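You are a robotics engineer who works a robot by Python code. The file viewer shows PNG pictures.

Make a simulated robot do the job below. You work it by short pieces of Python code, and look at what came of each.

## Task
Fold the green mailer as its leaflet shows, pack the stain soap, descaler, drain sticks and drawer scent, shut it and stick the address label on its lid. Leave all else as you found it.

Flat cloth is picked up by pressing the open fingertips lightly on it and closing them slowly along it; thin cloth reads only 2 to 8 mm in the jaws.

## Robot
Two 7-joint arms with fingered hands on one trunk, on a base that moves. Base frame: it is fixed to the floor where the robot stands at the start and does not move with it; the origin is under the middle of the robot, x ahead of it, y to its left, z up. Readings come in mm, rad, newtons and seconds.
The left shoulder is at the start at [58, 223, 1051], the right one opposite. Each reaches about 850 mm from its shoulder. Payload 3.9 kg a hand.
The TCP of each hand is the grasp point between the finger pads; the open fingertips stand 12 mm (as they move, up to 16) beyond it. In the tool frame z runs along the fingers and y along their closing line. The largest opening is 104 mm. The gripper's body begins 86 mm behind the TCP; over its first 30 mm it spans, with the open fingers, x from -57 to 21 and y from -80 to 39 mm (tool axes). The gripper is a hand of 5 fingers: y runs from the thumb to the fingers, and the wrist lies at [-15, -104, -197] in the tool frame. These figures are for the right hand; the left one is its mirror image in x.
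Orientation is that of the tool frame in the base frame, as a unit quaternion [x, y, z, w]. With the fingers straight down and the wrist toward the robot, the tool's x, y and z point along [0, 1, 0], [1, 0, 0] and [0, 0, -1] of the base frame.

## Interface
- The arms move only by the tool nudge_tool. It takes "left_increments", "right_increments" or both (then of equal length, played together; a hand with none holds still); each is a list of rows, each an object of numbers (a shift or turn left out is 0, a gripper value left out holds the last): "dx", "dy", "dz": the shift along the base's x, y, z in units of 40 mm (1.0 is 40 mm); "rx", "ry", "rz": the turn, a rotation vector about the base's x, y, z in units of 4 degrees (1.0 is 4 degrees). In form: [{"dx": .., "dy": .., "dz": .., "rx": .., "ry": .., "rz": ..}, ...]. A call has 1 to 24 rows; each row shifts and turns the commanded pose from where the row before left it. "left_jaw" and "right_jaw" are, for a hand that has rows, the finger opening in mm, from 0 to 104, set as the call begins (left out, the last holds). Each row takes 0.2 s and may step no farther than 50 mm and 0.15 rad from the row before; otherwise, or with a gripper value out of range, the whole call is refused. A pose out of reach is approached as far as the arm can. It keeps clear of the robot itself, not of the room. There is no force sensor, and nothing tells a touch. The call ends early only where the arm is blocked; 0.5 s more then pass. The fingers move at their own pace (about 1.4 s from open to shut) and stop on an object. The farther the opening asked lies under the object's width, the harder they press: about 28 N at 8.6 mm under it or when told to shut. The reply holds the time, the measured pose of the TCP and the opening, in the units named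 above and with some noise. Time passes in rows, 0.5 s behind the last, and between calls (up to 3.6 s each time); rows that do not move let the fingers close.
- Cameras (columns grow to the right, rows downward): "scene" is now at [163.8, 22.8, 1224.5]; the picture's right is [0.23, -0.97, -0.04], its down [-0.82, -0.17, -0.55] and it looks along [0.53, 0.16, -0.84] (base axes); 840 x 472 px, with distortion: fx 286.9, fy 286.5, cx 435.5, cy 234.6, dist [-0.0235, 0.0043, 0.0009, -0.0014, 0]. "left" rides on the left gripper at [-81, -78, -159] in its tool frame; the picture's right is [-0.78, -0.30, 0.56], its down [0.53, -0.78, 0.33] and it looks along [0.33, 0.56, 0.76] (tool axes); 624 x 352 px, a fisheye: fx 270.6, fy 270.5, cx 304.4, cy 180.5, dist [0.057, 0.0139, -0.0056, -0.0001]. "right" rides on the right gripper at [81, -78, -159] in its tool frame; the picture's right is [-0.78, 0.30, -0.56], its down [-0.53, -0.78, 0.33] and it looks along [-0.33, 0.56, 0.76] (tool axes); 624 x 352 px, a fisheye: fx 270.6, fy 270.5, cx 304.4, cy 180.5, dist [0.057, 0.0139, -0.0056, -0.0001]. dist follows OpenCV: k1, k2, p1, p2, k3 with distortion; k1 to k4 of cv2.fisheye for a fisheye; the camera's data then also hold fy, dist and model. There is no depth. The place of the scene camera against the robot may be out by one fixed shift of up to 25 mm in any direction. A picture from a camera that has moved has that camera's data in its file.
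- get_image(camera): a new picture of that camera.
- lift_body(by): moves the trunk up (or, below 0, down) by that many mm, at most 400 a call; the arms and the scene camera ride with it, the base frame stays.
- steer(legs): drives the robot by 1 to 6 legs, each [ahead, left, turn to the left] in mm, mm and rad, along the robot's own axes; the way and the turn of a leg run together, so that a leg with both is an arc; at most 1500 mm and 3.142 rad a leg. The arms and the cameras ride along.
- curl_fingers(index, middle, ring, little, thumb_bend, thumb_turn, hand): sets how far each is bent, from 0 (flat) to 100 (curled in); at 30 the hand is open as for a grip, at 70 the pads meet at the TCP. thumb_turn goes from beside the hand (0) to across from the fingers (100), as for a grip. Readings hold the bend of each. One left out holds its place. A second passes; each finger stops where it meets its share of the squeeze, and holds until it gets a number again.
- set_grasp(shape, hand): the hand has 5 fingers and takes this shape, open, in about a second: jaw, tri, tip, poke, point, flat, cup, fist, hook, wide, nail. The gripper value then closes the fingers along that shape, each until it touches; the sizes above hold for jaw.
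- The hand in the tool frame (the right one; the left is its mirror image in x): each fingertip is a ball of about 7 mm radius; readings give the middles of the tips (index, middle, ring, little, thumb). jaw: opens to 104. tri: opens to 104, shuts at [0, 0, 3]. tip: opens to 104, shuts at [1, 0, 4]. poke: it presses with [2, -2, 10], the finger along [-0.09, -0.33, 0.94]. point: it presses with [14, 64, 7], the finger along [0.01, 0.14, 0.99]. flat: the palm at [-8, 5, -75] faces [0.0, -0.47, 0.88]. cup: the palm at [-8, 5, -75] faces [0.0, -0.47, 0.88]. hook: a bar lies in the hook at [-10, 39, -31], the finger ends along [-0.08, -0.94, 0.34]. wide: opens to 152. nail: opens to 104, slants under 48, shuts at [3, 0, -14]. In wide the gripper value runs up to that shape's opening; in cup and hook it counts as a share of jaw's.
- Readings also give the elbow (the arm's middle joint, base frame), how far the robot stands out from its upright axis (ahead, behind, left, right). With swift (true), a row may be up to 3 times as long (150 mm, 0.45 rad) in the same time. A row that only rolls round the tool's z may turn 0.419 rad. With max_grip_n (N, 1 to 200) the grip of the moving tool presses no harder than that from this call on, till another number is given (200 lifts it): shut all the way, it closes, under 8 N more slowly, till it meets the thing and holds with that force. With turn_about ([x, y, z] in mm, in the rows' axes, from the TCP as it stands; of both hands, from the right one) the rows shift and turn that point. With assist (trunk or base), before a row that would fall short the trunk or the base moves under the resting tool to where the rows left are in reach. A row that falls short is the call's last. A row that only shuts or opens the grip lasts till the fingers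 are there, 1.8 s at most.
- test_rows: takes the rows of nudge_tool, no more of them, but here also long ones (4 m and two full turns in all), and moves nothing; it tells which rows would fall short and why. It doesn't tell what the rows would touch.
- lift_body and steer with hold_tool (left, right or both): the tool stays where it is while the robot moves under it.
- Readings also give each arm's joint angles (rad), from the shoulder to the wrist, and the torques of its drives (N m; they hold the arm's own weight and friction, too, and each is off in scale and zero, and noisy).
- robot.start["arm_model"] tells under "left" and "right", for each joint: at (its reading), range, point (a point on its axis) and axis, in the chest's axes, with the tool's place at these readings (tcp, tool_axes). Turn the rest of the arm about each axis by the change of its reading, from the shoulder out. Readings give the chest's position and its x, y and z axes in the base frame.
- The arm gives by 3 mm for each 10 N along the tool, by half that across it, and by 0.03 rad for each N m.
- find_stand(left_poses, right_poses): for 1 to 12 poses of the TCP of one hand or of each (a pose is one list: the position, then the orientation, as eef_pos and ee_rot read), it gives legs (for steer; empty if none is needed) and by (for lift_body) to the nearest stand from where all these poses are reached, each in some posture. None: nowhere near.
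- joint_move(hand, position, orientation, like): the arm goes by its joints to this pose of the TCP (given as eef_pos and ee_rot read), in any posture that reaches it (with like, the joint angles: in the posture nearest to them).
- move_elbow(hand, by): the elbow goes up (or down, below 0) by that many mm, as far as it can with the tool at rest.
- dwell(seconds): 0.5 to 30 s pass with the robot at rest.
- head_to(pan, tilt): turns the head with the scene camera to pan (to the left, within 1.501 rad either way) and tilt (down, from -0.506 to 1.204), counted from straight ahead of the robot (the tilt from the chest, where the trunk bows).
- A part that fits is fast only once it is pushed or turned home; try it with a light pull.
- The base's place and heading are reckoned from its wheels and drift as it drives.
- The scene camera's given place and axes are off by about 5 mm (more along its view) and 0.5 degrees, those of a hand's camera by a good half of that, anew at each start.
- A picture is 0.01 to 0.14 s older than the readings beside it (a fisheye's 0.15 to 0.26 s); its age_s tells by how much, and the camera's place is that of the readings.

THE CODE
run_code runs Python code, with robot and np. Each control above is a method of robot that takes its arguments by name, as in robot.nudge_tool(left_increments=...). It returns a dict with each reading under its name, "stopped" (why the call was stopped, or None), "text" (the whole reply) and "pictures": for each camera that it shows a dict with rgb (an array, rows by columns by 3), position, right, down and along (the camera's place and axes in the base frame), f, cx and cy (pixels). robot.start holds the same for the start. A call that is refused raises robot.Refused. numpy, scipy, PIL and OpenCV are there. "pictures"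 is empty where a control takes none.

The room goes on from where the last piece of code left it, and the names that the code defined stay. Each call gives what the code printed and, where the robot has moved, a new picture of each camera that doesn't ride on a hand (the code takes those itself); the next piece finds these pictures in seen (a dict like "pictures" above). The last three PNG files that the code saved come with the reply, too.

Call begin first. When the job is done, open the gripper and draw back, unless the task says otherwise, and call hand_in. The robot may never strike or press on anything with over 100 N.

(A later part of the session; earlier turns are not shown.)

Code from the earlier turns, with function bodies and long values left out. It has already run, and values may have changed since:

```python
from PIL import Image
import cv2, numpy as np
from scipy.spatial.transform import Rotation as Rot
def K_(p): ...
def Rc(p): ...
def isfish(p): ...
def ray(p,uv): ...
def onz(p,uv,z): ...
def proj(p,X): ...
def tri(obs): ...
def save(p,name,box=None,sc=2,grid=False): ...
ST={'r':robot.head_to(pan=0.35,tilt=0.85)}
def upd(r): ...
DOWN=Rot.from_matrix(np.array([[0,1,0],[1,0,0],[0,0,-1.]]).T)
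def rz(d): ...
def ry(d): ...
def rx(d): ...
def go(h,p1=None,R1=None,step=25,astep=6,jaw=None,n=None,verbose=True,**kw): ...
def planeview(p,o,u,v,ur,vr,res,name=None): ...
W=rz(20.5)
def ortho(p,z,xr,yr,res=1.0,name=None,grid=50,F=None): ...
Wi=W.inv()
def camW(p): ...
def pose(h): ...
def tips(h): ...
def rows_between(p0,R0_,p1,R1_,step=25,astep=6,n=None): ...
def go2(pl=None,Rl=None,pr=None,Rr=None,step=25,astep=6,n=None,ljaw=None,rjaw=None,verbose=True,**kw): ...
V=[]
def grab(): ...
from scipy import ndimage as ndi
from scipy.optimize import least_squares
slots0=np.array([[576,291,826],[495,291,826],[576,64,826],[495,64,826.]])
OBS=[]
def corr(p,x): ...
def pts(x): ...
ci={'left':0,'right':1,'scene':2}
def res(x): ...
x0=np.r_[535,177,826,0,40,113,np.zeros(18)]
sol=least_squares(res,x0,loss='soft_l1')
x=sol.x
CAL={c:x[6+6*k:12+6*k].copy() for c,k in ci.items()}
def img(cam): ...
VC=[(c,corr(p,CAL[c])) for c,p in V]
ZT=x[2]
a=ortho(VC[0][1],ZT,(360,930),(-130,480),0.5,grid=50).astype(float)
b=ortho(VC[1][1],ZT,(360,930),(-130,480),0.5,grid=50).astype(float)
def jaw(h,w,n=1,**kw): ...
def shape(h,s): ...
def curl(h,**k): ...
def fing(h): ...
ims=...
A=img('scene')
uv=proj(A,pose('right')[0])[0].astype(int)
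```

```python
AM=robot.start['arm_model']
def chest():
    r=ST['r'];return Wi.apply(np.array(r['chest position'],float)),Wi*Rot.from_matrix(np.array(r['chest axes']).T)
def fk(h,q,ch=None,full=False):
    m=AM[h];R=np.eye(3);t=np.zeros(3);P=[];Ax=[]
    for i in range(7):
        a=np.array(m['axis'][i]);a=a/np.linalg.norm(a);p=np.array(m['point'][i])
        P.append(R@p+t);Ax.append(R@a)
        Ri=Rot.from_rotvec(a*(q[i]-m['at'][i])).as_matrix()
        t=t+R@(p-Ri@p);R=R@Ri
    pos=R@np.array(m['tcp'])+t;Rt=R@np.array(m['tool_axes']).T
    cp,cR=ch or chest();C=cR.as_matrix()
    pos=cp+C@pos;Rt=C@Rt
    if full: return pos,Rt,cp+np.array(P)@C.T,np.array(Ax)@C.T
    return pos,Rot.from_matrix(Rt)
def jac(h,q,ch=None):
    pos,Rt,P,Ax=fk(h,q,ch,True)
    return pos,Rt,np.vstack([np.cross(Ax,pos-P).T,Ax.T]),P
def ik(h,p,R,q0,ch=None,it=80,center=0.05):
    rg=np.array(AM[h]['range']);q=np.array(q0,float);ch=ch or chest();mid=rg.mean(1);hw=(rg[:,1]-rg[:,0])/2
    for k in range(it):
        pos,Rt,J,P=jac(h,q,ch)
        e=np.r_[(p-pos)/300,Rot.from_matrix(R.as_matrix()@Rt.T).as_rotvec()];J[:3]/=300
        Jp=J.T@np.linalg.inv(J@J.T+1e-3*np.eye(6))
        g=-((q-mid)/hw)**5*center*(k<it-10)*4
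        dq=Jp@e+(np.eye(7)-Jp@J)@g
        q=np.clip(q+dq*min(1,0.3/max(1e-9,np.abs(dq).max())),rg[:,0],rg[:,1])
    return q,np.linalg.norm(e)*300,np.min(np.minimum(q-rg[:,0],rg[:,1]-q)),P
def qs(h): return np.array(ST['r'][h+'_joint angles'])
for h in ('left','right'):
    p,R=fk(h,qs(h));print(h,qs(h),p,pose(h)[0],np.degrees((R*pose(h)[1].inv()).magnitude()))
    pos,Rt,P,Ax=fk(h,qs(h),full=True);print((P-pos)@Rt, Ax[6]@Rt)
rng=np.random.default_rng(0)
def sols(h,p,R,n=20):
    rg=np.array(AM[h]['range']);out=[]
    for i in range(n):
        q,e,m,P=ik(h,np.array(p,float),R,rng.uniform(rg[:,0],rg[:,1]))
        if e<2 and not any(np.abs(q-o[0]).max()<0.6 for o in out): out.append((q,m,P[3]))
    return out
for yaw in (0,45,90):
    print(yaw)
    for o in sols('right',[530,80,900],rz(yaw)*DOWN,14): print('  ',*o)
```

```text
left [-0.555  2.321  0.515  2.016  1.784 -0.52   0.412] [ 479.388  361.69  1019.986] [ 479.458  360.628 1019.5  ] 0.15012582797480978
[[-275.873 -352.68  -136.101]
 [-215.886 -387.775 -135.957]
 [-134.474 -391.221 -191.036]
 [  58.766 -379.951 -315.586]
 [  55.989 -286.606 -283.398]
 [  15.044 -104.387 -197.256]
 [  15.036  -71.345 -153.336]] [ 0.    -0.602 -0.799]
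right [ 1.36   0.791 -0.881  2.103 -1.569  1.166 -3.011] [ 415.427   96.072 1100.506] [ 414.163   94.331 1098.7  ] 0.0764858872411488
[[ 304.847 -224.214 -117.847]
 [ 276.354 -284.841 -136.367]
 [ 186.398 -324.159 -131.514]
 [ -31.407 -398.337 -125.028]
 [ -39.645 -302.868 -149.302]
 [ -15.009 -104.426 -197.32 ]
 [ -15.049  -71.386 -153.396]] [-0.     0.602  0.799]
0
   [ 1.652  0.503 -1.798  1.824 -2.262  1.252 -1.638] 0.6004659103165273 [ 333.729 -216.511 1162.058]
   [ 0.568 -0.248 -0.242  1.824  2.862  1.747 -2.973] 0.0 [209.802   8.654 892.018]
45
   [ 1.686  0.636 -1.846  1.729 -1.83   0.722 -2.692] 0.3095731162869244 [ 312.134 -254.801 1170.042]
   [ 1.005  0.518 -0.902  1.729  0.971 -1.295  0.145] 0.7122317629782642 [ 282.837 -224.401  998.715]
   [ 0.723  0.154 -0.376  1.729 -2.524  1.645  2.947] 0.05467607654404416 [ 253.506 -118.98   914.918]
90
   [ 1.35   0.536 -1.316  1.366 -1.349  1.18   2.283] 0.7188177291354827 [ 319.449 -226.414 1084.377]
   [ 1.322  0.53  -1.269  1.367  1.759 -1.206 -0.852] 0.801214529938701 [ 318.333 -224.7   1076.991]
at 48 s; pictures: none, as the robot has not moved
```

```python
go('right',[450,20,1080],rz(45)*DOWN)
for s in ('tri','tip','poke','point','flat','cup','fist','hook','wide','jaw'):
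    shape('right',s);fing('right')
curl('right',thumb_bend=0,thumb_turn=0)
for b in (0,15,30,45,60,70,85,100):
    curl('right',index=b,middle=b,ring=b,little=b);fing('right')
curl('right',index=0,middle=0,ring=0,little=0)
for t in (0,50,100):
    for b in (0,30,60,100):
        curl('right',thumb_bend=b,thumb_turn=t);print(t,b,ST['r']['right_bend'][4:],ST['r']['right_fingertips'][4])
shape('right','jaw')
```

```text
right at [ 451.524   21.216 1080.1  ] err [1.524 1.216 0.1  ] rot err [ 0.096 -0.062 -0.21 ] w 46.3
tri 95.0 [33.0, 34.0, 95.0, 96.0, 34.0, 97.0] [[8.2, 55.4, 4.5], [-8.5, 53.7, 4.4], [-24.8, -7.3, -56.2], [-36.0, -7.9, -62.3], [0.9, -57.9, 1.6]]
tip 92.3 [32.0, 90.0, 95.0, 96.0, 15.0, 100.0] [[0.5, 58.4, 2.4], [-8.8, -2.7, -41.5], [-24.8, -7.3, -56.2], [-36.0, -7.9, -62.3], [0.1, -60.5, 0.9]]
poke 0.0 [70.0, 90.0, 93.0, 92.0, 100.0, 96.0] [[1.9, 2.6, 4.0], [-8.8, -2.7, -41.5], [-25.2, -7.1, -52.2], [-38.5, -9.5, -55.9], [10.3, -0.6, -38.9]]
point 0.0 [27.0, 99.0, 96.0, 96.0, 100.0, 60.0] [[12.7, 61.6, 0.9], [-10.7, -7.0, -55.6], [-25.1, -10.8, -57.4], [-38.1, -10.8, -60.7], [18.3, 32.5, -27.8]]
flat 0.0 [3.0, 5.0, 6.0, 10.0, 33.0, 7.0] [[11.6, 90.9, -17.2], [-11.5, 99.1, -11.6], [-32.0, 90.9, -17.8], [-55.7, 70.4, -30.1], [43.0, 56.4, -47.0]]
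cup 59.8 [0.0, 0.0, 0.0, 0.0, 73.0, 16.0] [[18.9, 99.8, -29.2], [-9.1, 110.5, -23.8], [-37.1, 99.4, -27.1], [-63.9, 77.3, -40.0], [51.1, 42.9, -35.4]]
fist 0.1 [99.0, 97.0, 97.0, 96.0, 88.0, 65.0] [[5.7, -5.7, -56.4], [-9.5, -7.4, -52.9], [-25.6, -9.4, -58.7], [-38.6, -11.6, -60.8], [21.0, 20.5, -19.4]]
hook 39.6 [57.0, 50.0, 57.0, 64.0, 75.0, 17.0] [[7.4, 35.1, -15.0], [-10.4, 39.6, -8.0], [-27.9, 32.0, -14.3], [-47.0, 24.2, -29.0], [49.3, 48.4, -41.8]]
wide 127.9 [15.0, 17.0, 17.0, 3.0, 0.0, 79.0] [[6.8, 81.8, -13.8], [-11.7, 82.1, -13.1], [-27.1, 79.4, -15.2], [-46.2, 74.4, -33.8], [6.6, -77.9, -10.0]]
jaw 102.0 [31.0, 29.0, 28.0, 24.0, 31.0, 98.0] [[5.5, 57.2, 2.9], [-11.2, 60.8, 2.8], [-27.1, 62.2, -1.8], [-44.1, 61.5, -22.0], [0.5, -59.9, 1.0]]
fingers 154.2 [18.0, 4.0, 0.0, 16.0, 12.0, 19.0] [[8.7, 74.1, -5.8], [-10.5, 100.4, -15.2], [-33.0, 96.1, -24.0], [-50.0, 66.1, -25.5], [101.9, -54.1, -66.3]]
fingers 163.3 [16.0, 15.0, 15.0, 14.0, 0.0, 3.0] [[7.5, 76.2, -6.2], [-10.7, 83.8, -2.6], [-30.8, 79.9, -9.3], [-47.4, 67.3, -27.1], [107.4, -47.2, -90.2]]
fingers 157.7 [30.0, 30.0, 30.0, 29.0, 0.0, 3.0] [[6.0, 59.4, 3.0], [-11.3, 58.4, 3.9], [-27.3, 60.0, 0.0], [-44.7, 57.0, -19.1], [107.4, -47.2, -90.2]]
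fingers 153.3 [37.0, 44.0, 45.0, 45.0, 0.0, 3.0] [[6.0, 50.7, 5.2], [-10.2, 40.3, 3.8], [-28.1, 40.4, -0.2], [-42.6, 41.6, -12.8], [107.4, -47.2, -90.2]]
fingers 138.4 [60.0, 60.0, 60.0, 46.0, 0.0, 3.0] [[6.1, 19.9, 4.3], [-11.8, 19.9, 3.6], [-27.1, 21.1, 0.1], [-45.5, 38.9, -10.5], [107.4, -47.2, -90.2]]
fingers 132.9 [69.0, 70.0, 70.0, 57.0, 0.0, 3.0] [[5.7, 6.5, 4.1], [-11.1, 7.4, 4.1], [-27.4, 6.8, -0.6], [-41.5, 22.9, -8.8], [107.4, -47.2, -90.2]]
fingers 121.5 [77.0, 81.0, 80.0, 63.0, 0.0, 3.0] [[5.2, -8.0, -7.4], [-9.7, -12.8, -15.5], [-25.0, -14.4, -18.3], [-40.7, 13.3, -8.6], [107.4, -47.2, -90.2]]
fingers 108.4 [86.0, 93.0, 92.0, 72.0, 0.0, 3.0] [[3.9, -17.6, -28.5], [-8.5, -16.9, -44.9], [-23.5, -20.8, -47.3], [-37.2, -0.3, -12.3], [107.4, -47.2, -90.2]]
0 0 [0.0, 3.0] [107.4, -47.2, -90.2]
0 30 [29.0, 1.0] [108.5, -29.5, -79.4]
0 60 [40.0, 11.0] [95.9, 4.9, -68.1]
0 100 [100.0, 13.0] [41.8, 44.2, -53.2]
50 0 [20.0, 38.0] [82.3, -62.8, -35.6]
50 30 [31.0, 51.0] [71.0, -55.0, -21.0]
50 60 [3.0, 43.0] [67.2, -36.3, -13.8]
50 100 [83.0, 36.0] [49.8, 20.5, -18.0]
100 0 [18.0, 48.0] [70.6, -67.9, -26.7]
100 30 [32.0, 100.0] [3.1, -59.9, 0.8]
100 60 [32.0, 100.0] [-1.1, -33.7, 6.1]
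100 100 [76.0, 87.0] [3.6, 16.5, -4.5]
at 89 s; pictures: scene
```

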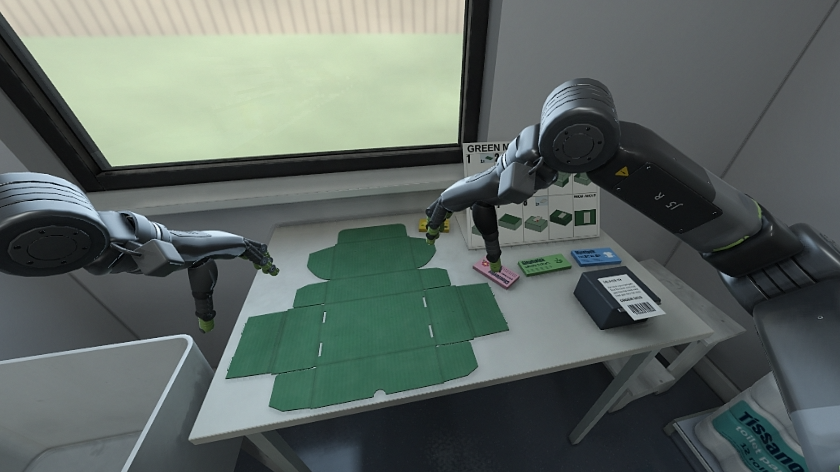

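```python
qR=np.array([1.005,0.518,-0.902,1.729,0.971,-1.295,0.145])
for yaw in (45,20,0,-30,-60):
    qR,e,m,P=ik('right',np.array([530,80,880.]),rz(yaw)*DOWN,qR);print(yaw,qR,round(e),round(m,2),P[3])
qR=np.array([1.005,0.518,-0.902,1.729,0.971,-1.295,0.145])
for yaw in (60,90,120,150,180):
    qR,e,m,P=ik('right',np.array([530,80,880.]),rz(yaw)*DOWN,qR);print(yaw,qR,round(e),round(m,2),P[3])
for o in sols('left',[530,220,880],rz(-45)*DOWN,30): print('  ',*o)
print(pose('left')[0],qs('left'))
```

```text
45 [ 1.106  0.59  -1.114  1.715  1.032 -1.133  0.219] 0 0.8 [ 287.137 -243.32  1026.303]
20 [ 1.207  0.578 -1.291  1.808  0.764 -1.249  0.865] 0 0.71 [ 300.188 -238.793 1047.841]
0 [ 1.34   0.514 -1.472  1.81   0.697 -1.412  1.329] 0 0.6 [ 321.172 -219.67  1077.387]
-30 [ 1.549  0.345 -1.729  1.693  0.868 -1.617  1.927] 0 0.39 [ 351.174 -167.922 1131.421]
-60 [ 1.671  0.158 -1.894  1.46   1.199 -1.724  2.367] 0 0.28 [ 363.64  -108.302 1167.343]
60 [ 1.117  0.578 -1.09   1.617  1.254 -1.121 -0.163] 0 0.89 [ 290.362 -240.125 1028.47 ]
90 [ 1.203  0.495 -1.126  1.352  1.639 -1.267 -0.866] 0 0.74 [ 311.929 -215.505 1044.648]
120 [ 1.326  0.34  -1.244  1.027  1.858 -1.536 -1.458] 0 0.47 [ 340.545 -167.26  1071.955]
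150 [ 1.44   0.129 -1.423  0.677  1.934 -1.811 -2.023] 0 0.2 [ 359.644  -98.241 1101.087]
180 [ 1.491 -0.096 -1.579  0.373  1.829 -2.007 -2.614] 5 0.0 [ 358.34   -24.326 1114.868]
   [ 1.334  0.659 -1.428  1.716  1.153 -0.946  0.314] 0.7977156076058711 [ 296.697  555.207 1082.859]
   [ 1.611  0.649 -1.806  1.716 -1.877  0.724 -2.714] 0.288047948186398 [ 308.72   552.803 1149.44 ]
   [ 0.683  0.164 -0.373  1.716 -2.529  1.603  2.915] 0.0872614044503135 [242.674 416.426 906.598]
[ 479.516  360.499 1019.4  ] [-0.555  2.321  0.515  2.016  1.784 -0.52   0.412]
at 89 s; pictures: none, as the robot has not moved
```

```python
def jmove(h,p,R,like):
    r=upd(robot.joint_move(hand=h,position=list(map(float,W.apply(np.array(p,float)))),orientation=list(map(float,(W*R).as_quat())),like=list(map(float,like))))
    print(h,r['stopped'],pose(h)[0],qs(h));return r
QN=np.array([1.3,0.6,-1.3,1.8,1.0,-1.2,0.4])
go2([450,380,1120],rz(-35)*DOWN,[450,-60,1120],rz(35)*DOWN)
for h,p,R in (('right',[450,-60,1120],rz(35)*DOWN),('left',[450,380,1120],rz(-35)*DOWN)):
    q,e,m,P=ik(h,np.array(p,float),R,QN);print(q,e,m)
    try: jmove(h,p,R,q)
    except Exception as ex: print(ex)
upd(robot.head_to(pan=0.05,tilt=0.9))
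```

```text
left at [ 447.593  379.054 1119.5  ] err [-2.407 -0.946 -0.5  ] rot [-0.151 -0.287  0.21 ]
right at [ 449.663  -62.002 1120.3  ] err [-0.337 -2.002  0.3  ] rot [-0.161 -0.02   0.168]
[ 1.796  1.071 -1.239  1.994  1.629 -1.366  0.364] 4.92112953819877e-13 0.5192058487186821
right None [ 449.449  -59.146 1120.1  ] [ 1.758  1.054 -1.171  1.99   1.614 -1.403  0.372]
[ 1.782  1.122 -1.212  1.961  1.661 -1.38   0.275] 6.167150786985227e-14 0.5527051889494645
left None [ 451.185  380.38  1119.4  ] [ 1.737  1.114 -1.154  1.96   1.651 -1.405  0.278]
at 101 s; pictures: scene
```

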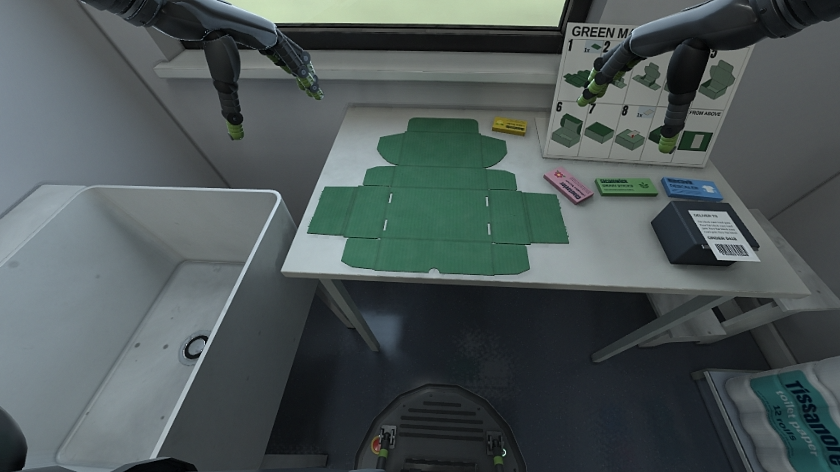

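```python
CMD={h:pose(h) for h in ('left','right')}
def sync(h): CMD[h]=pose(h)
def mv(left=None,right=None,step=25,astep=6,n=None,ljaw=None,rjaw=None,v=True,**kw):
    """left/right: list of (p,R) waypoints (same count) or a single tuple; commanded-pose based"""
    T={}
    for h,w in (('left',left),('right',right)):
        if w is not None: T[h]=w if isinstance(w,list) else [w]
    rows={h:[] for h in T};cur={h:CMD[h] for h in T};after={h:[] for h in T}
    for i in range(len(next(iter(T.values())))):
        tg={h:(cur[h][0] if T[h][i][0] is None else np.array(T[h][i][0],float),cur[h][1] if T[h][i][1] is None else T[h][i][1]) for h in T}
        k=n or max(len(rows_between(*cur[h],*tg[h],step,astep)) for h in T)
        for h in T:
            rows[h]+=rows_between(*cur[h],*tg[h],n=k)
            rv=(tg[h][1]*cur[h][1].inv()).as_rotvec()
            after[h]+=[(cur[h][0]+(tg[h][0]-cur[h][0])*(j+1)/k,Rot.from_rotvec(rv*(j+1)/k)*cur[h][1]) for j in range(k)]
            cur[h]=tg[h]
    N=len(next(iter(rows.values())));ok=True
    for i in range(0,N,24):
        a={h+'_increments':rows[h][i:i+24] for h in T}
        if ljaw is not None:a['left_jaw']=ljaw
        if rjaw is not None:a['right_jaw']=rjaw
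        r=upd(robot.nudge_tool(**a,**kw))
        for h in T: CMD[h]=after[h][min(N,i+24)-1]
        if r['stopped'] or 'short' in r['text']:
            print('!!',r['stopped'],[l for l in r['text'].split('\n') if 'short' in l]);ok=False
            for h in T: sync(h)
            break
    if v:
        for h in T:
            p,R=pose(h);print(h,p,'err',p-cur[h][0],'rot',np.degrees((R*cur[h][1].inv()).as_rotvec()).round(1))
    return ok
def rel(h,d=(0,0,0),R=None,**k):
    p,R0_=CMD[h];return mv(**{h:(p+np.array(d,float),R0_ if R is None else R*R0_)},**k)
def tq(h): return np.array(ST['r'][h+'_joint torques'])
def force(h,t0):
    pos,Rt,J,P=jac(h,qs(h));w=np.array([1,1,1,1,4,4,4.])
    return -np.linalg.lstsq((J[:3].T/1000)*w[:,None],(tq(h)-t0)*w,rcond=None)[0]
shape('left','poke')
mv(left=([560,240,845],rz(-60)*DOWN))
fing('left');rel('left',(0,0,-3));t0=tq('left')
for i in range(9):
    rel('left',(0,0,-1.5),v=False)
    print(CMD['left'][0][2],pose('left')[0],tips('left')[0],ST['r']['left_fingertips'][0],force('left',t0))
```

```text
left [558.25  240.422 845.6  ] err [-1.75   0.422  0.6  ] rot [0.  0.  0.1]
poke 0.0 [71.0, 93.0, 95.0, 96.0, 100.0, 100.0] [[-1.6, -0.1, 3.3], [9.5, -3.7, -47.4], [24.9, -6.9, -54.9], [37.2, -7.6, -60.8], [-5.8, -4.0, -41.0]]
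left [560.686 239.511 842.6  ] err [ 0.686 -0.489  0.6  ] rot [ 0.  -0.   0.1]
840.5 [560.475 239.804 843.1  ] [559.04  239.089 839.8  ] [-1.6, -0.1, 3.3] [ 0.379 -0.155 -0.206]
839.0 [559.362 240.54  840.8  ] [557.934 239.826 837.497] [-1.6, -0.1, 3.3] [-0.345  0.791  0.829]
837.5 [559.959 240.424 839.1  ] [558.524 239.709 835.8  ] [-1.6, -0.1, 3.3] [-0.592  0.558  0.984]
836.0 [559.655 239.897 837.6  ] [558.221 239.182 834.3  ] [-1.6, -0.1, 3.3] [-0.932  1.135  1.657]
834.5 [558.485 239.907 835.   ] [557.05  239.192 831.7  ] [-1.6, -0.1, 3.3] [-0.306  0.29   0.699]
833.0 [558.683 241.008 834.7  ] [557.248 240.293 831.4  ] [-1.6, -0.1, 3.3] [-0.908  0.672  1.382]
831.5 [560.007 239.125 833.   ] [557.215 239.353 830.799] [-2.3, -1.6, 2.2] [0.095 1.376 3.297]
830.0 [560.089 238.774 833.   ] [557.298 239.002 830.799] [-2.3, -1.6, 2.2] [-0.812  1.317  5.519]
828.5 [559.75  239.007 832.5  ] [555.364 239.003 829.991] [-3.8, -2.2, 2.5] [-0.63   0.681  6.771]
at 113 s; pictures: scene
```

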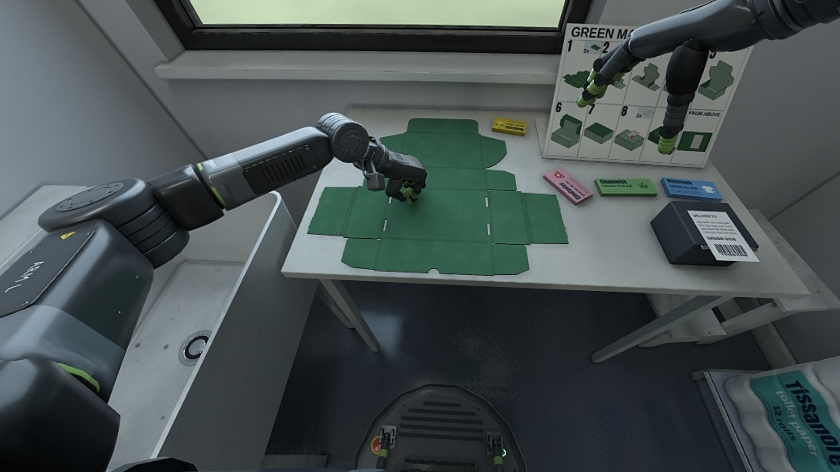

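```python
def thumbhook(h,b=5):
    shape(h,'nail');jaw(h,46,n=3)
    curl(h,index=b,middle=b,ring=b,little=b);curl(h,index=b,middle=b,ring=b,little=b);fing(h)
def tipat(h,i,P,R): return (np.array(P,float)-R.apply(np.array(ST['r'][h+'_fingertips'][i])),R)
def look(*cams,sc=2):
    out={}
    for c in cams:
        out[c]=img(c);save(out[c],c,sc=sc)
    return out
def zoom(p,X,name='z',half=(90,60),sc=6):
    u,v=proj(p,X)[0].astype(int);H,Wd=p['rgb'].shape[:2]
    x0=int(np.clip(u-half[0],0,Wd-2*half[0]));y0=int(np.clip(v-half[1],0,H-2*half[1]))
    save(p,name,(x0,y0,x0+2*half[0],y0+2*half[1]),sc,grid=20)
thumbhook('right')
Rt=rz(5)*DOWN
mv(right=tipat('right',4,[371,100,900],Rt))
mv(right=tipat('right',4,[371,100,840],Rt))
print(tips('right'))
P=look('right');zoom(img('scene'),[400,120,824])
```

```text
fingers 102.3 [10.0, 35.0, 43.0, 55.0, 39.0, 100.0] [[10.2, 86.2, -15.0], [-10.4, 55.2, -2.8], [-28.6, 45.5, -7.8], [-42.4, 32.0, -20.5], [1.0, -30.9, -13.7]]
right [401.81  100.124 887.3  ] err [-0.06  -1.573  1.   ] rot [-0.   0.3 -0. ]
right [403.225 100.769 824.8  ] err [ 1.356 -0.928 -1.5  ] rot [-0.   0.3  0.1]
[[493.131 120.309 843.089]
 [503.623 100.256 837.759]
 [497.738  76.344 842.705]
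 [481.379  55.521 856.795]
 [372.419  99.042 838.637]]
at 123 s; pictures: scene, right.png, z.png
```

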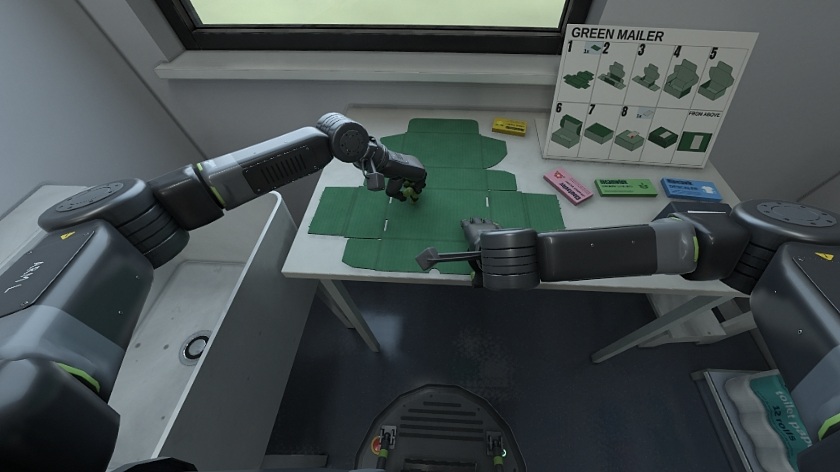

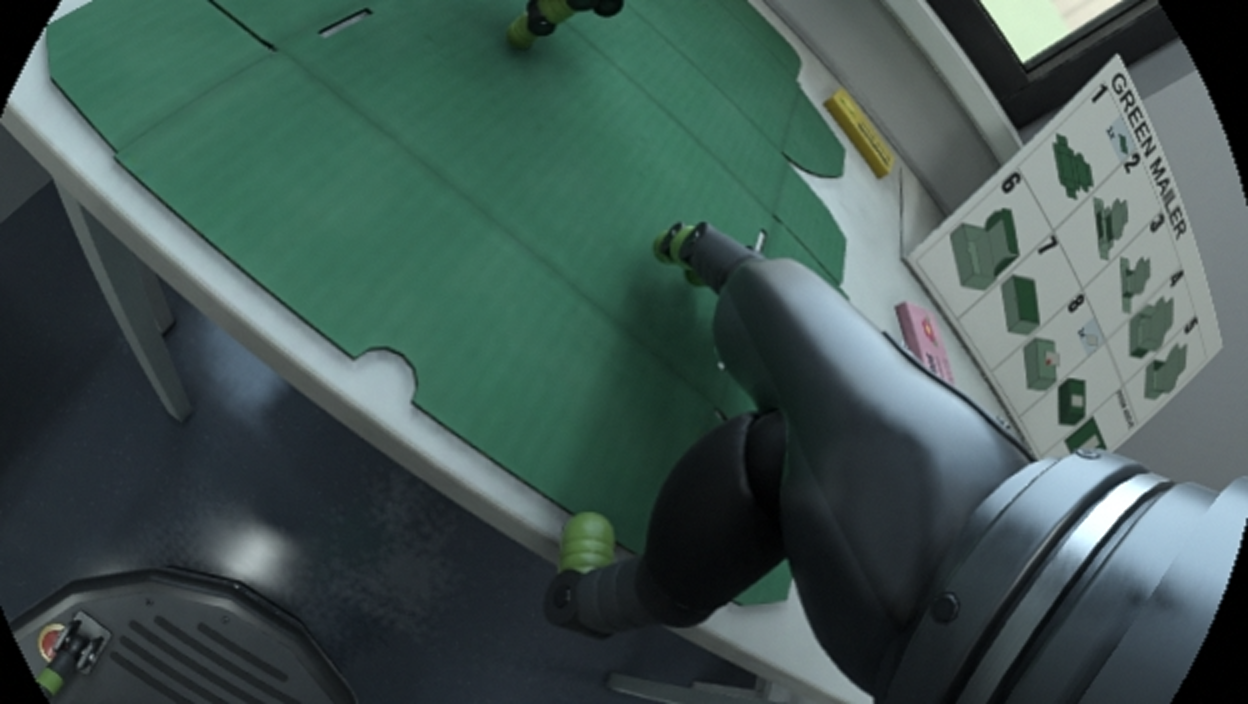

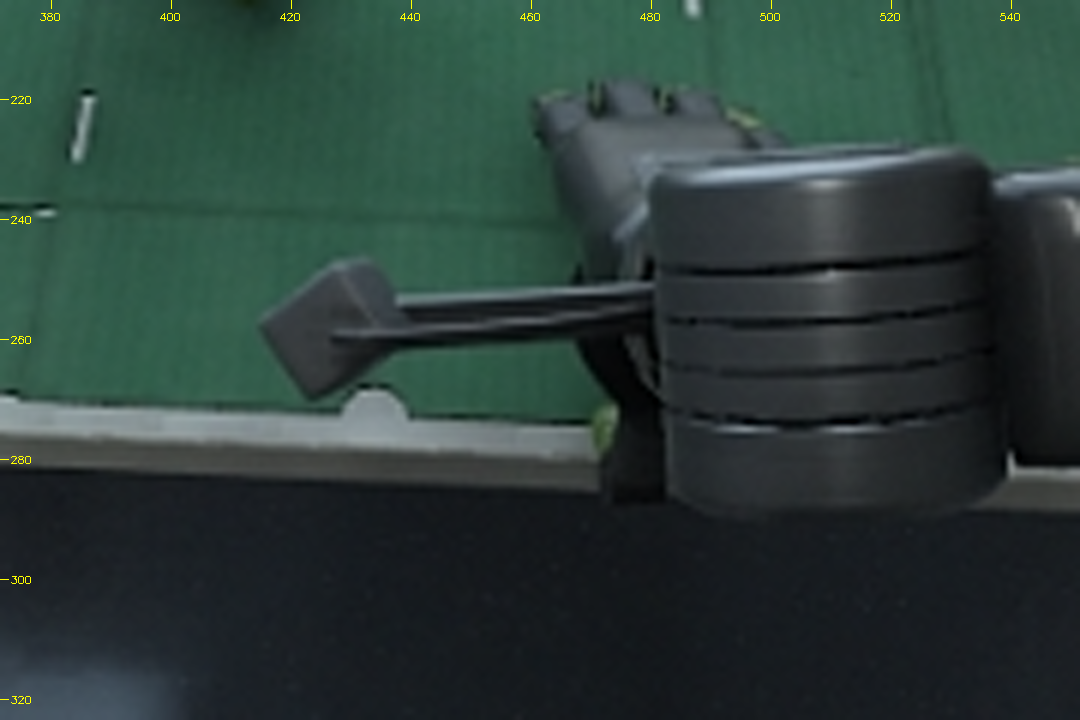

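```python
curl('right',index=0,middle=0,ring=0,little=0);fing('right')
mv(right=tipat('right',4,[371,100,836],Rt));t0=tq('right')
def probe(h,i,d,n,t0,stop=None):
    for k in range(n):
        rel(h,d,v=False);f=force(h,t0)
        print('cmd',CMD[h][0],'err',(pose(h)[0]-CMD[h][0]).round(1),'tip',tips(h)[i].round(1),ST['r'][h+'_fingertips'][i],'F',f.round(1))
        if stop and -f@np.array(d)/np.linalg.norm(d)>stop: break
probe('right',4,(0,0,-1.5),8,t0,4)
```

```text
fingers 112.8 [1.0, 0.0, 0.0, 0.0, 39.0, 100.0] [[12.4, 96.4, -25.0], [-10.6, 105.8, -18.9], [-33.0, 98.1, -23.6], [-53.4, 76.3, -35.7], [1.0, -30.9, -13.7]]
right [403.295 100.956 821.9  ] err [ 1.426 -0.741 -0.4  ] rot [-0.   0.3  0.1]
cmd [401.87  101.697 820.8  ] err [ 0.2 -0.9 -0.8] tip [371.2  99.2 833.8] [1.0, -30.9, -13.7] F [-0.7 -0.5  0.8]
cmd [401.87  101.697 819.3  ] err [-0.   0.5 -0.3] tip [371.  100.5 832.8] [1.0, -30.9, -13.7] F [-0.6 -0.4  0.8]
cmd [401.87  101.697 817.8  ] err [ 0.5 -0.1 -1.1] tip [371.5 100.  830.5] [1.0, -30.9, -13.7] F [ 0.   0.1 -0.2]
cmd [401.87  101.697 816.3  ] err [ 0.4 -0.7 -1.5] tip [371.4  99.3 828.6] [1.0, -30.9, -13.7] F [-0.9 -0.5  1.4]
cmd [401.87  101.697 814.8  ] err [ 0.9 -1.  -0.8] tip [371.9  99.1 827.8] [1.0, -30.9, -13.7] F [0.2 0.1 0.1]
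cmd [401.87  101.697 813.3  ] err [ 1.1 -0.5  0.5] tip [372.1  99.5 827.6] [1.0, -30.9, -13.7] F [0.3 0.1 2.9]
cmd [401.87  101.697 811.8  ] err [-1.   0.7  2.9] tip [370.3 100.  829.7] [0.3, -30.7, -14.9] F [-1.3 -1.1  4. ]
at 129 s; pictures: scene
```

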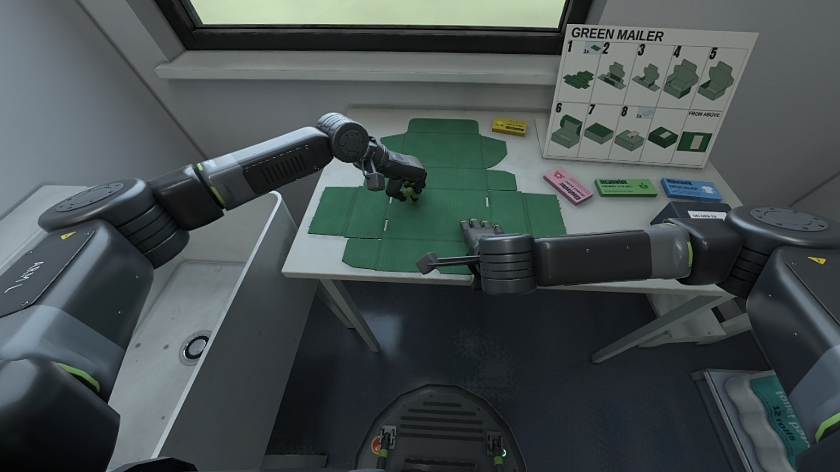

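```python
ims=[]
def thumbview(h,i=4,half=(70,50)):
    p=img(h);u,v=proj(p,tips(h)[i])[0].astype(int);H,Wd=p['rgb'].shape[:2]
    x0=int(np.clip(u-half[0],0,Wd-2*half[0]));y0=int(np.clip(v-half[1],0,H-2*half[1]))
    return p['rgb'][y0:y0+2*half[1],x0:x0+2*half[0]]
ims.append(thumbview('right'))
for k in range(3):
    probe('right',4,(2.5,0,0),2,t0,8);ims.append(thumbview('right'))
save(np.vstack([np.hstack(ims[:2]),np.hstack(ims[2:])]),'a',sc=4)
look('right')
```

```text
cmd [404.37  101.697 811.8  ] err [-0.5  0.9  2.3] tip [372.2 100.  827.7] [0.3, -31.9, -13.4] F [-1.9 -0.7  4.1]
cmd [406.87  101.697 811.8  ] err [-2.   0.9  1.8] tip [373.2 100.1 827.3] [0.3, -31.9, -13.4] F [-2.8 -0.8  6.1]
cmd [409.37  101.697 811.8  ] err [-0.5  1.   1.3] tip [377.2 100.5 826.8] [0.6, -31.9, -13.4] F [-3.3 -0.6  6.1]
cmd [411.87  101.697 811.8  ] err [-1.4  0.1  2.8] tip [377.9  99.7 829.1] [0.8, -32.7, -14.2] F [-5.8 -1.2  5.8]
cmd [414.37  101.697 811.8  ] err [-1.6  1.5  1.4] tip [380.3 101.1 827.7] [0.8, -32.7, -14.2] F [-6.4 -1.6  6.7]
cmd [416.87  101.697 811.8  ] err [-3.5  0.9  1.7] tip [380.9 100.4 828. ] [0.8, -32.7, -14.2] F [-6.9 -1.8  6.6]
at 132 s; pictures: scene, a.png, right.png
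```

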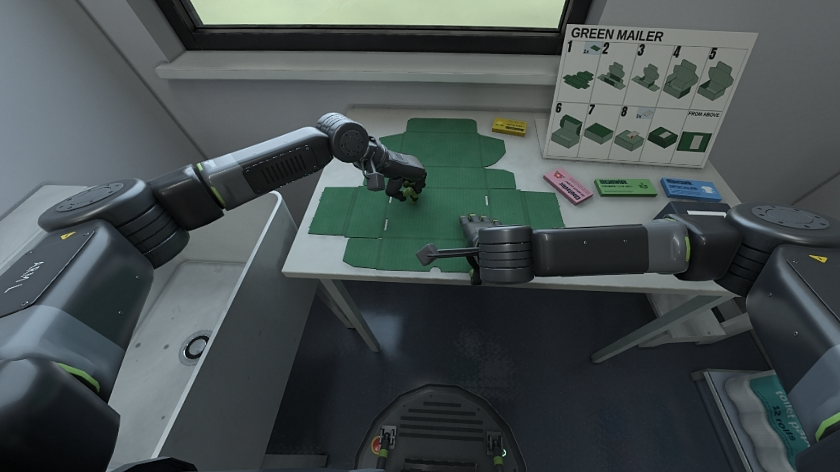

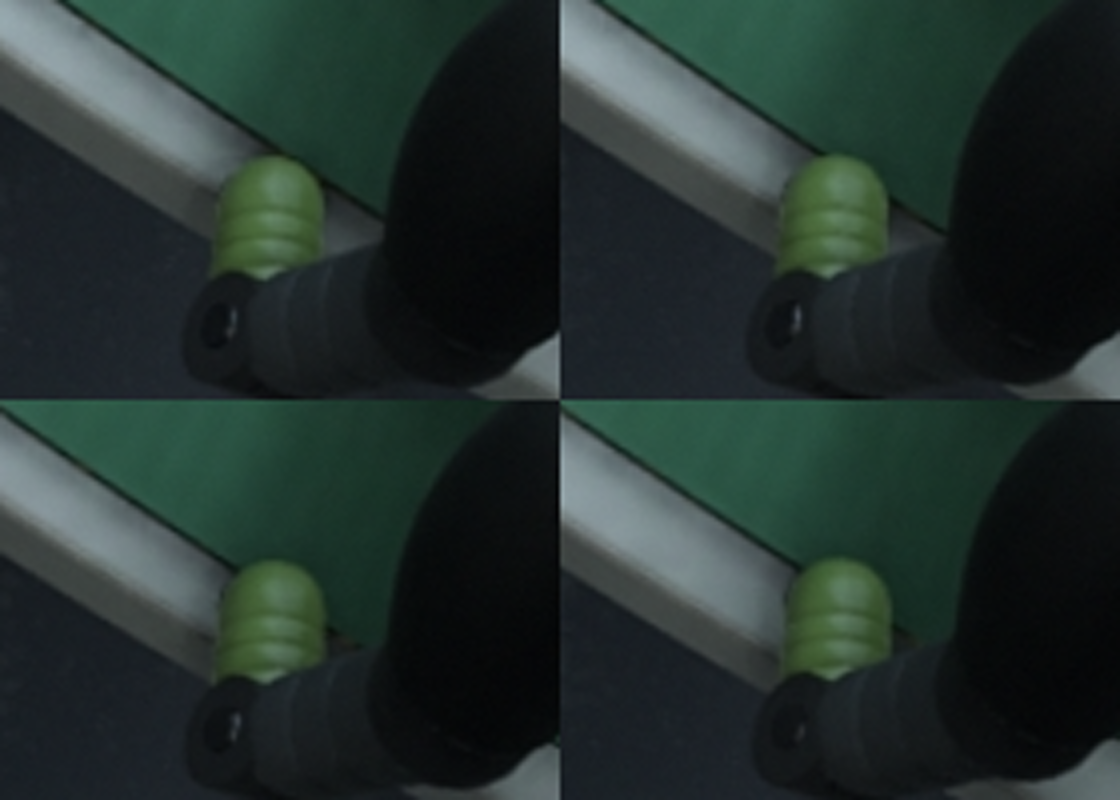

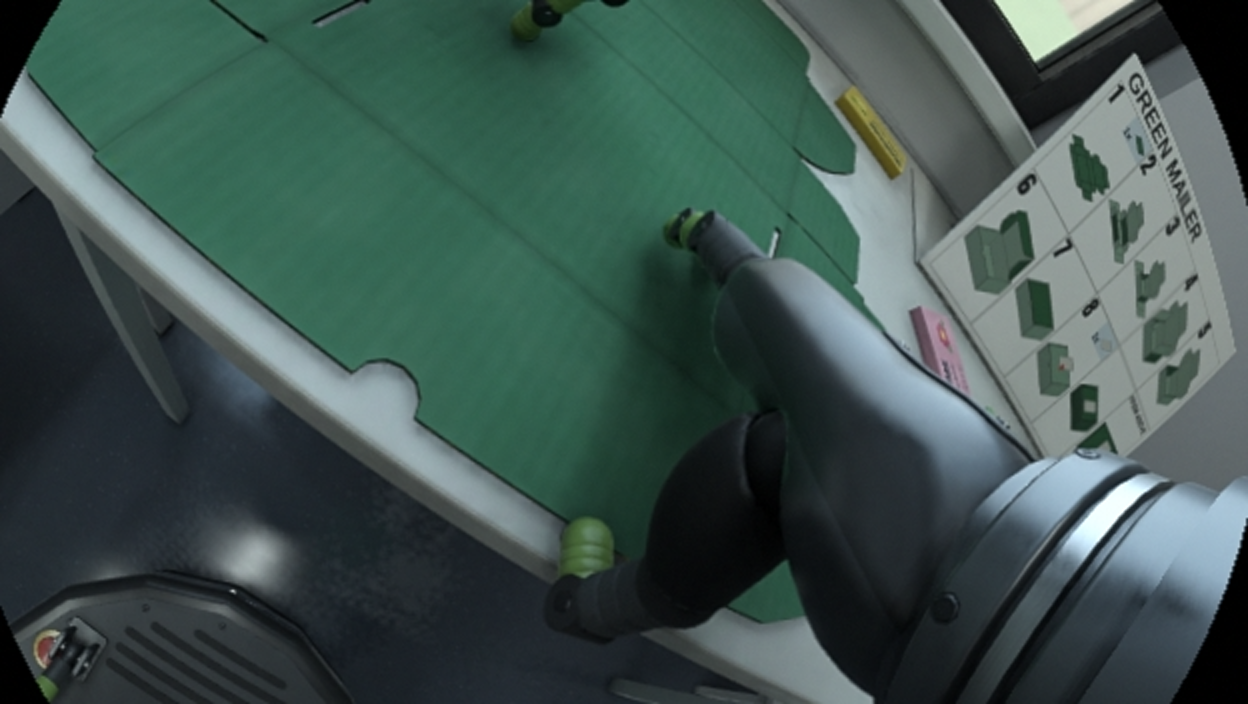

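```python
ims=[]
for k in range(4):
    probe('right',4,(0.8,0,4.5),1,t0);ims.append(thumbview('right'))
save(np.vstack([np.hstack(ims[:2]),np.hstack(ims[2:])]),'a',sc=4)
look('right','left')
```

```text
cmd [417.67  101.697 816.3  ] err [-0.3  0.9 -1. ] tip [384.9 100.5 829.8] [0.8, -32.7, -14.2] F [-3.5 -0.8  0.5]
cmd [418.47  101.697 820.8  ] err [-0.9  0.  -1.8] tip [385.1  99.1 833.4] [0.3, -32.6, -14.3] F [-2.5 -0.5 -2.1]
cmd [419.27  101.697 825.3  ] err [ 1.5  1.4 -0.6] tip [389.7 100.7 839.2] [0.4, -31.2, -14.4] F [ 0.7  0.7 -1.6]
cmd [420.07  101.697 829.8  ] err [ 0.8  0.5 -1.1] tip [389.8  99.8 843.2] [0.4, -31.2, -14.4] F [ 0.2  0.5 -0.8]
at 134 s; pictures: scene, a.png, right.png, left.png
```

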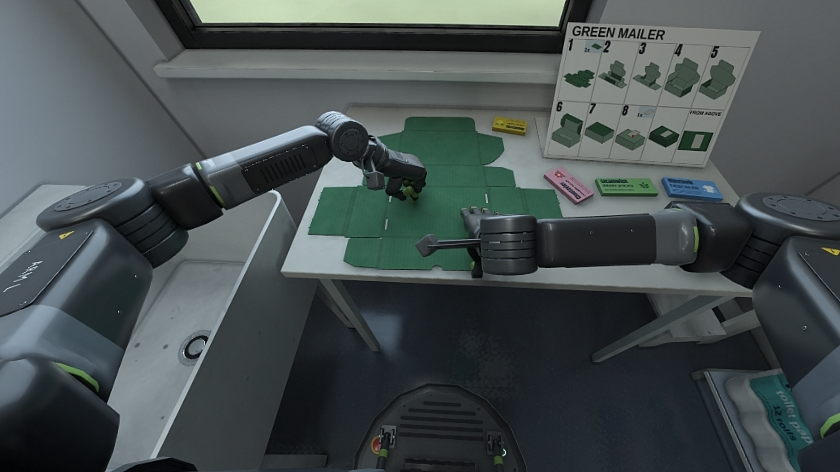

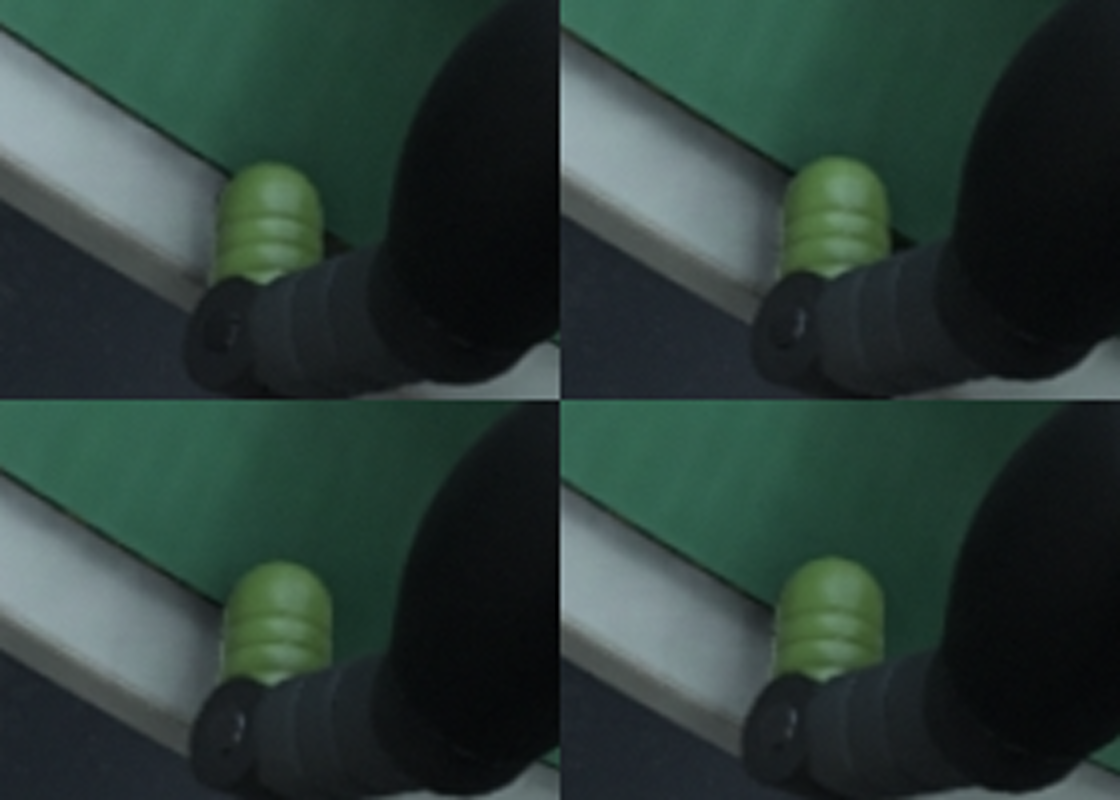

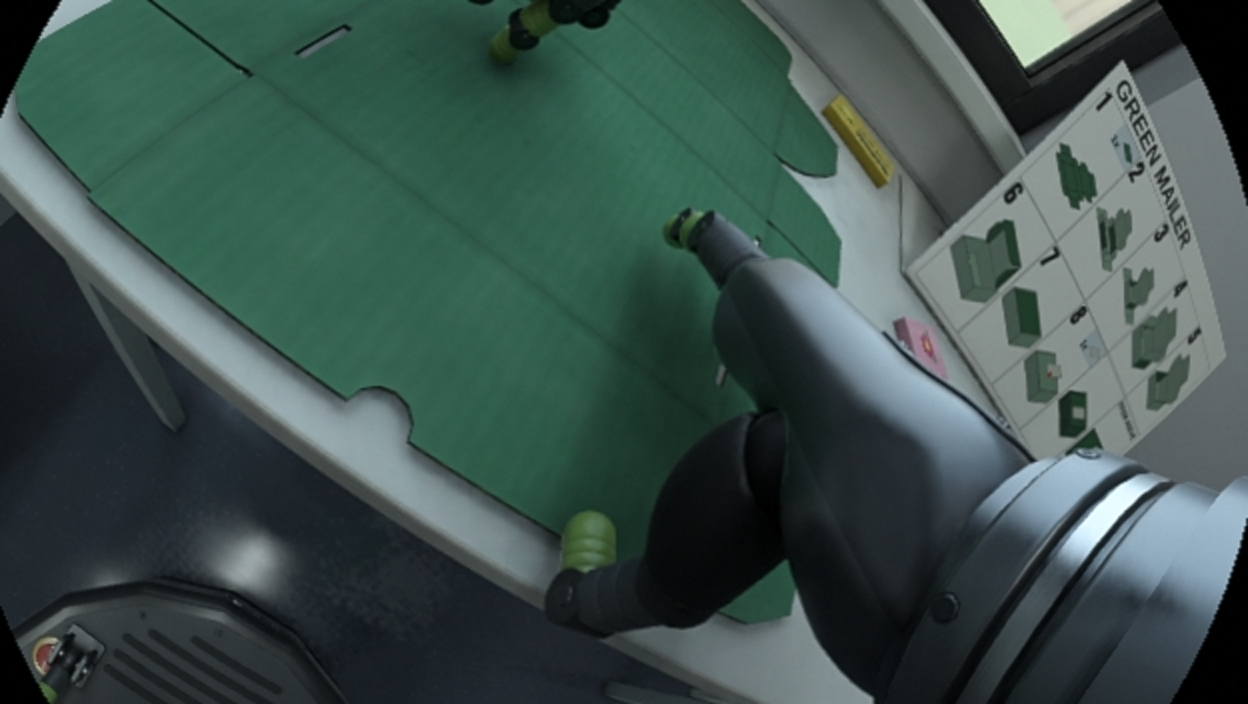

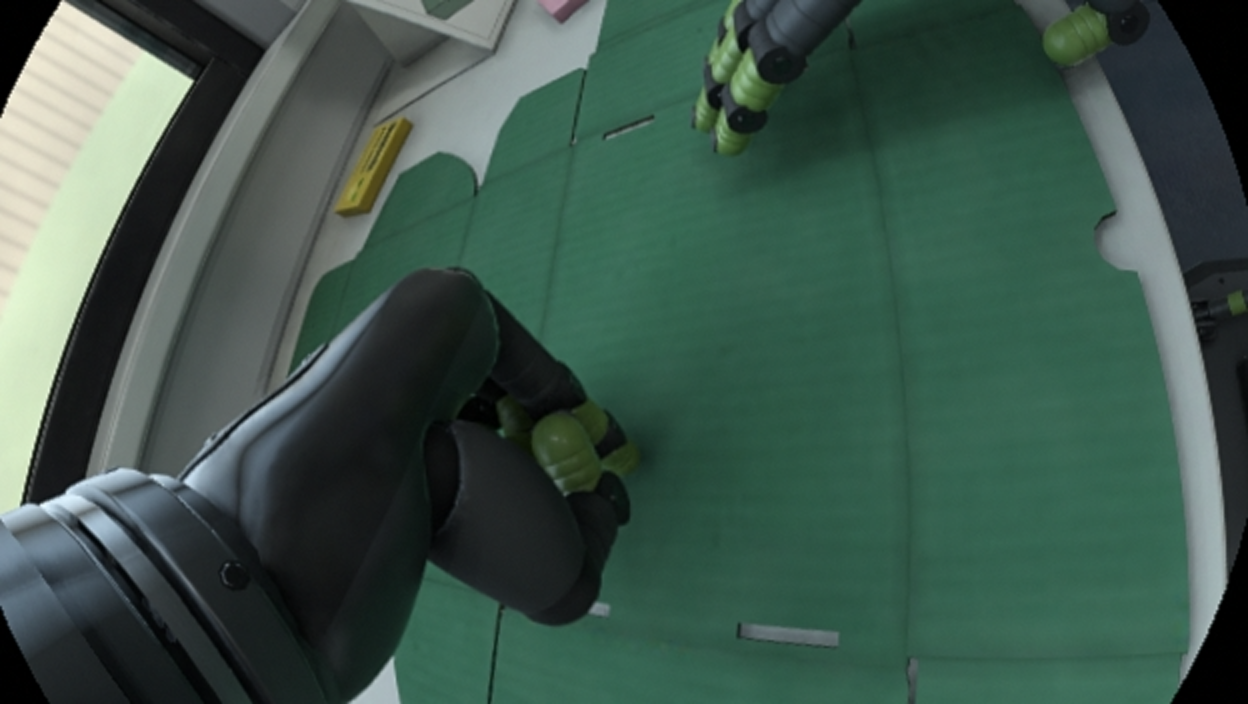

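```python
A=img('right');B=img('left')
print(tri([(A,(173.7,198.7)),(B,(570,135.5))]),tri([(A,(205.3,220.7)),(B,(557.5,105.5))]))
def slots(p,guess,z=823.5):
    out=[]
    for s in guess:
        xr=(s[0]-30,s[0]+30);yr=(s[1]-18,s[1]+18)
        a=ortho(p,z,xr,yr,0.5,grid=0).astype(float)
        g=a[...,1]-a[...,0]; m=np.median(g); w=np.clip((m-g)/m,0,1)
        lab,n=ndi.label(w>0.4)
        if n==0: out.append([np.nan]*2);continue
        sz=ndi.sum(w,lab,range(1,n+1));k=np.argmax(sz)+1
        v,u=ndi.center_of_mass(w*ndi.binary_dilation(lab==k,iterations=2))
        out.append([xr[1]-v*0.5,yr[1]-u*0.5])
    return np.array(out)
print(slots(A,[(494,291)]),slots(B,[(494,291),(580,63)]))
ortho(B,823,(350,700),(-20,380),0.5,'a')
zoom(A,tips('right')[4],sc=6)
```

```text
(array([386.366, 184.756, 823.987]), [0.8, 0.8]) (array([387.712, 161.057, 820.878]), [1.1, 1.1])
[[498.463 293.154]] [[494.888 290.033]
 [582.467  68.529]]
at 134 s; pictures: a.png, z.png
```

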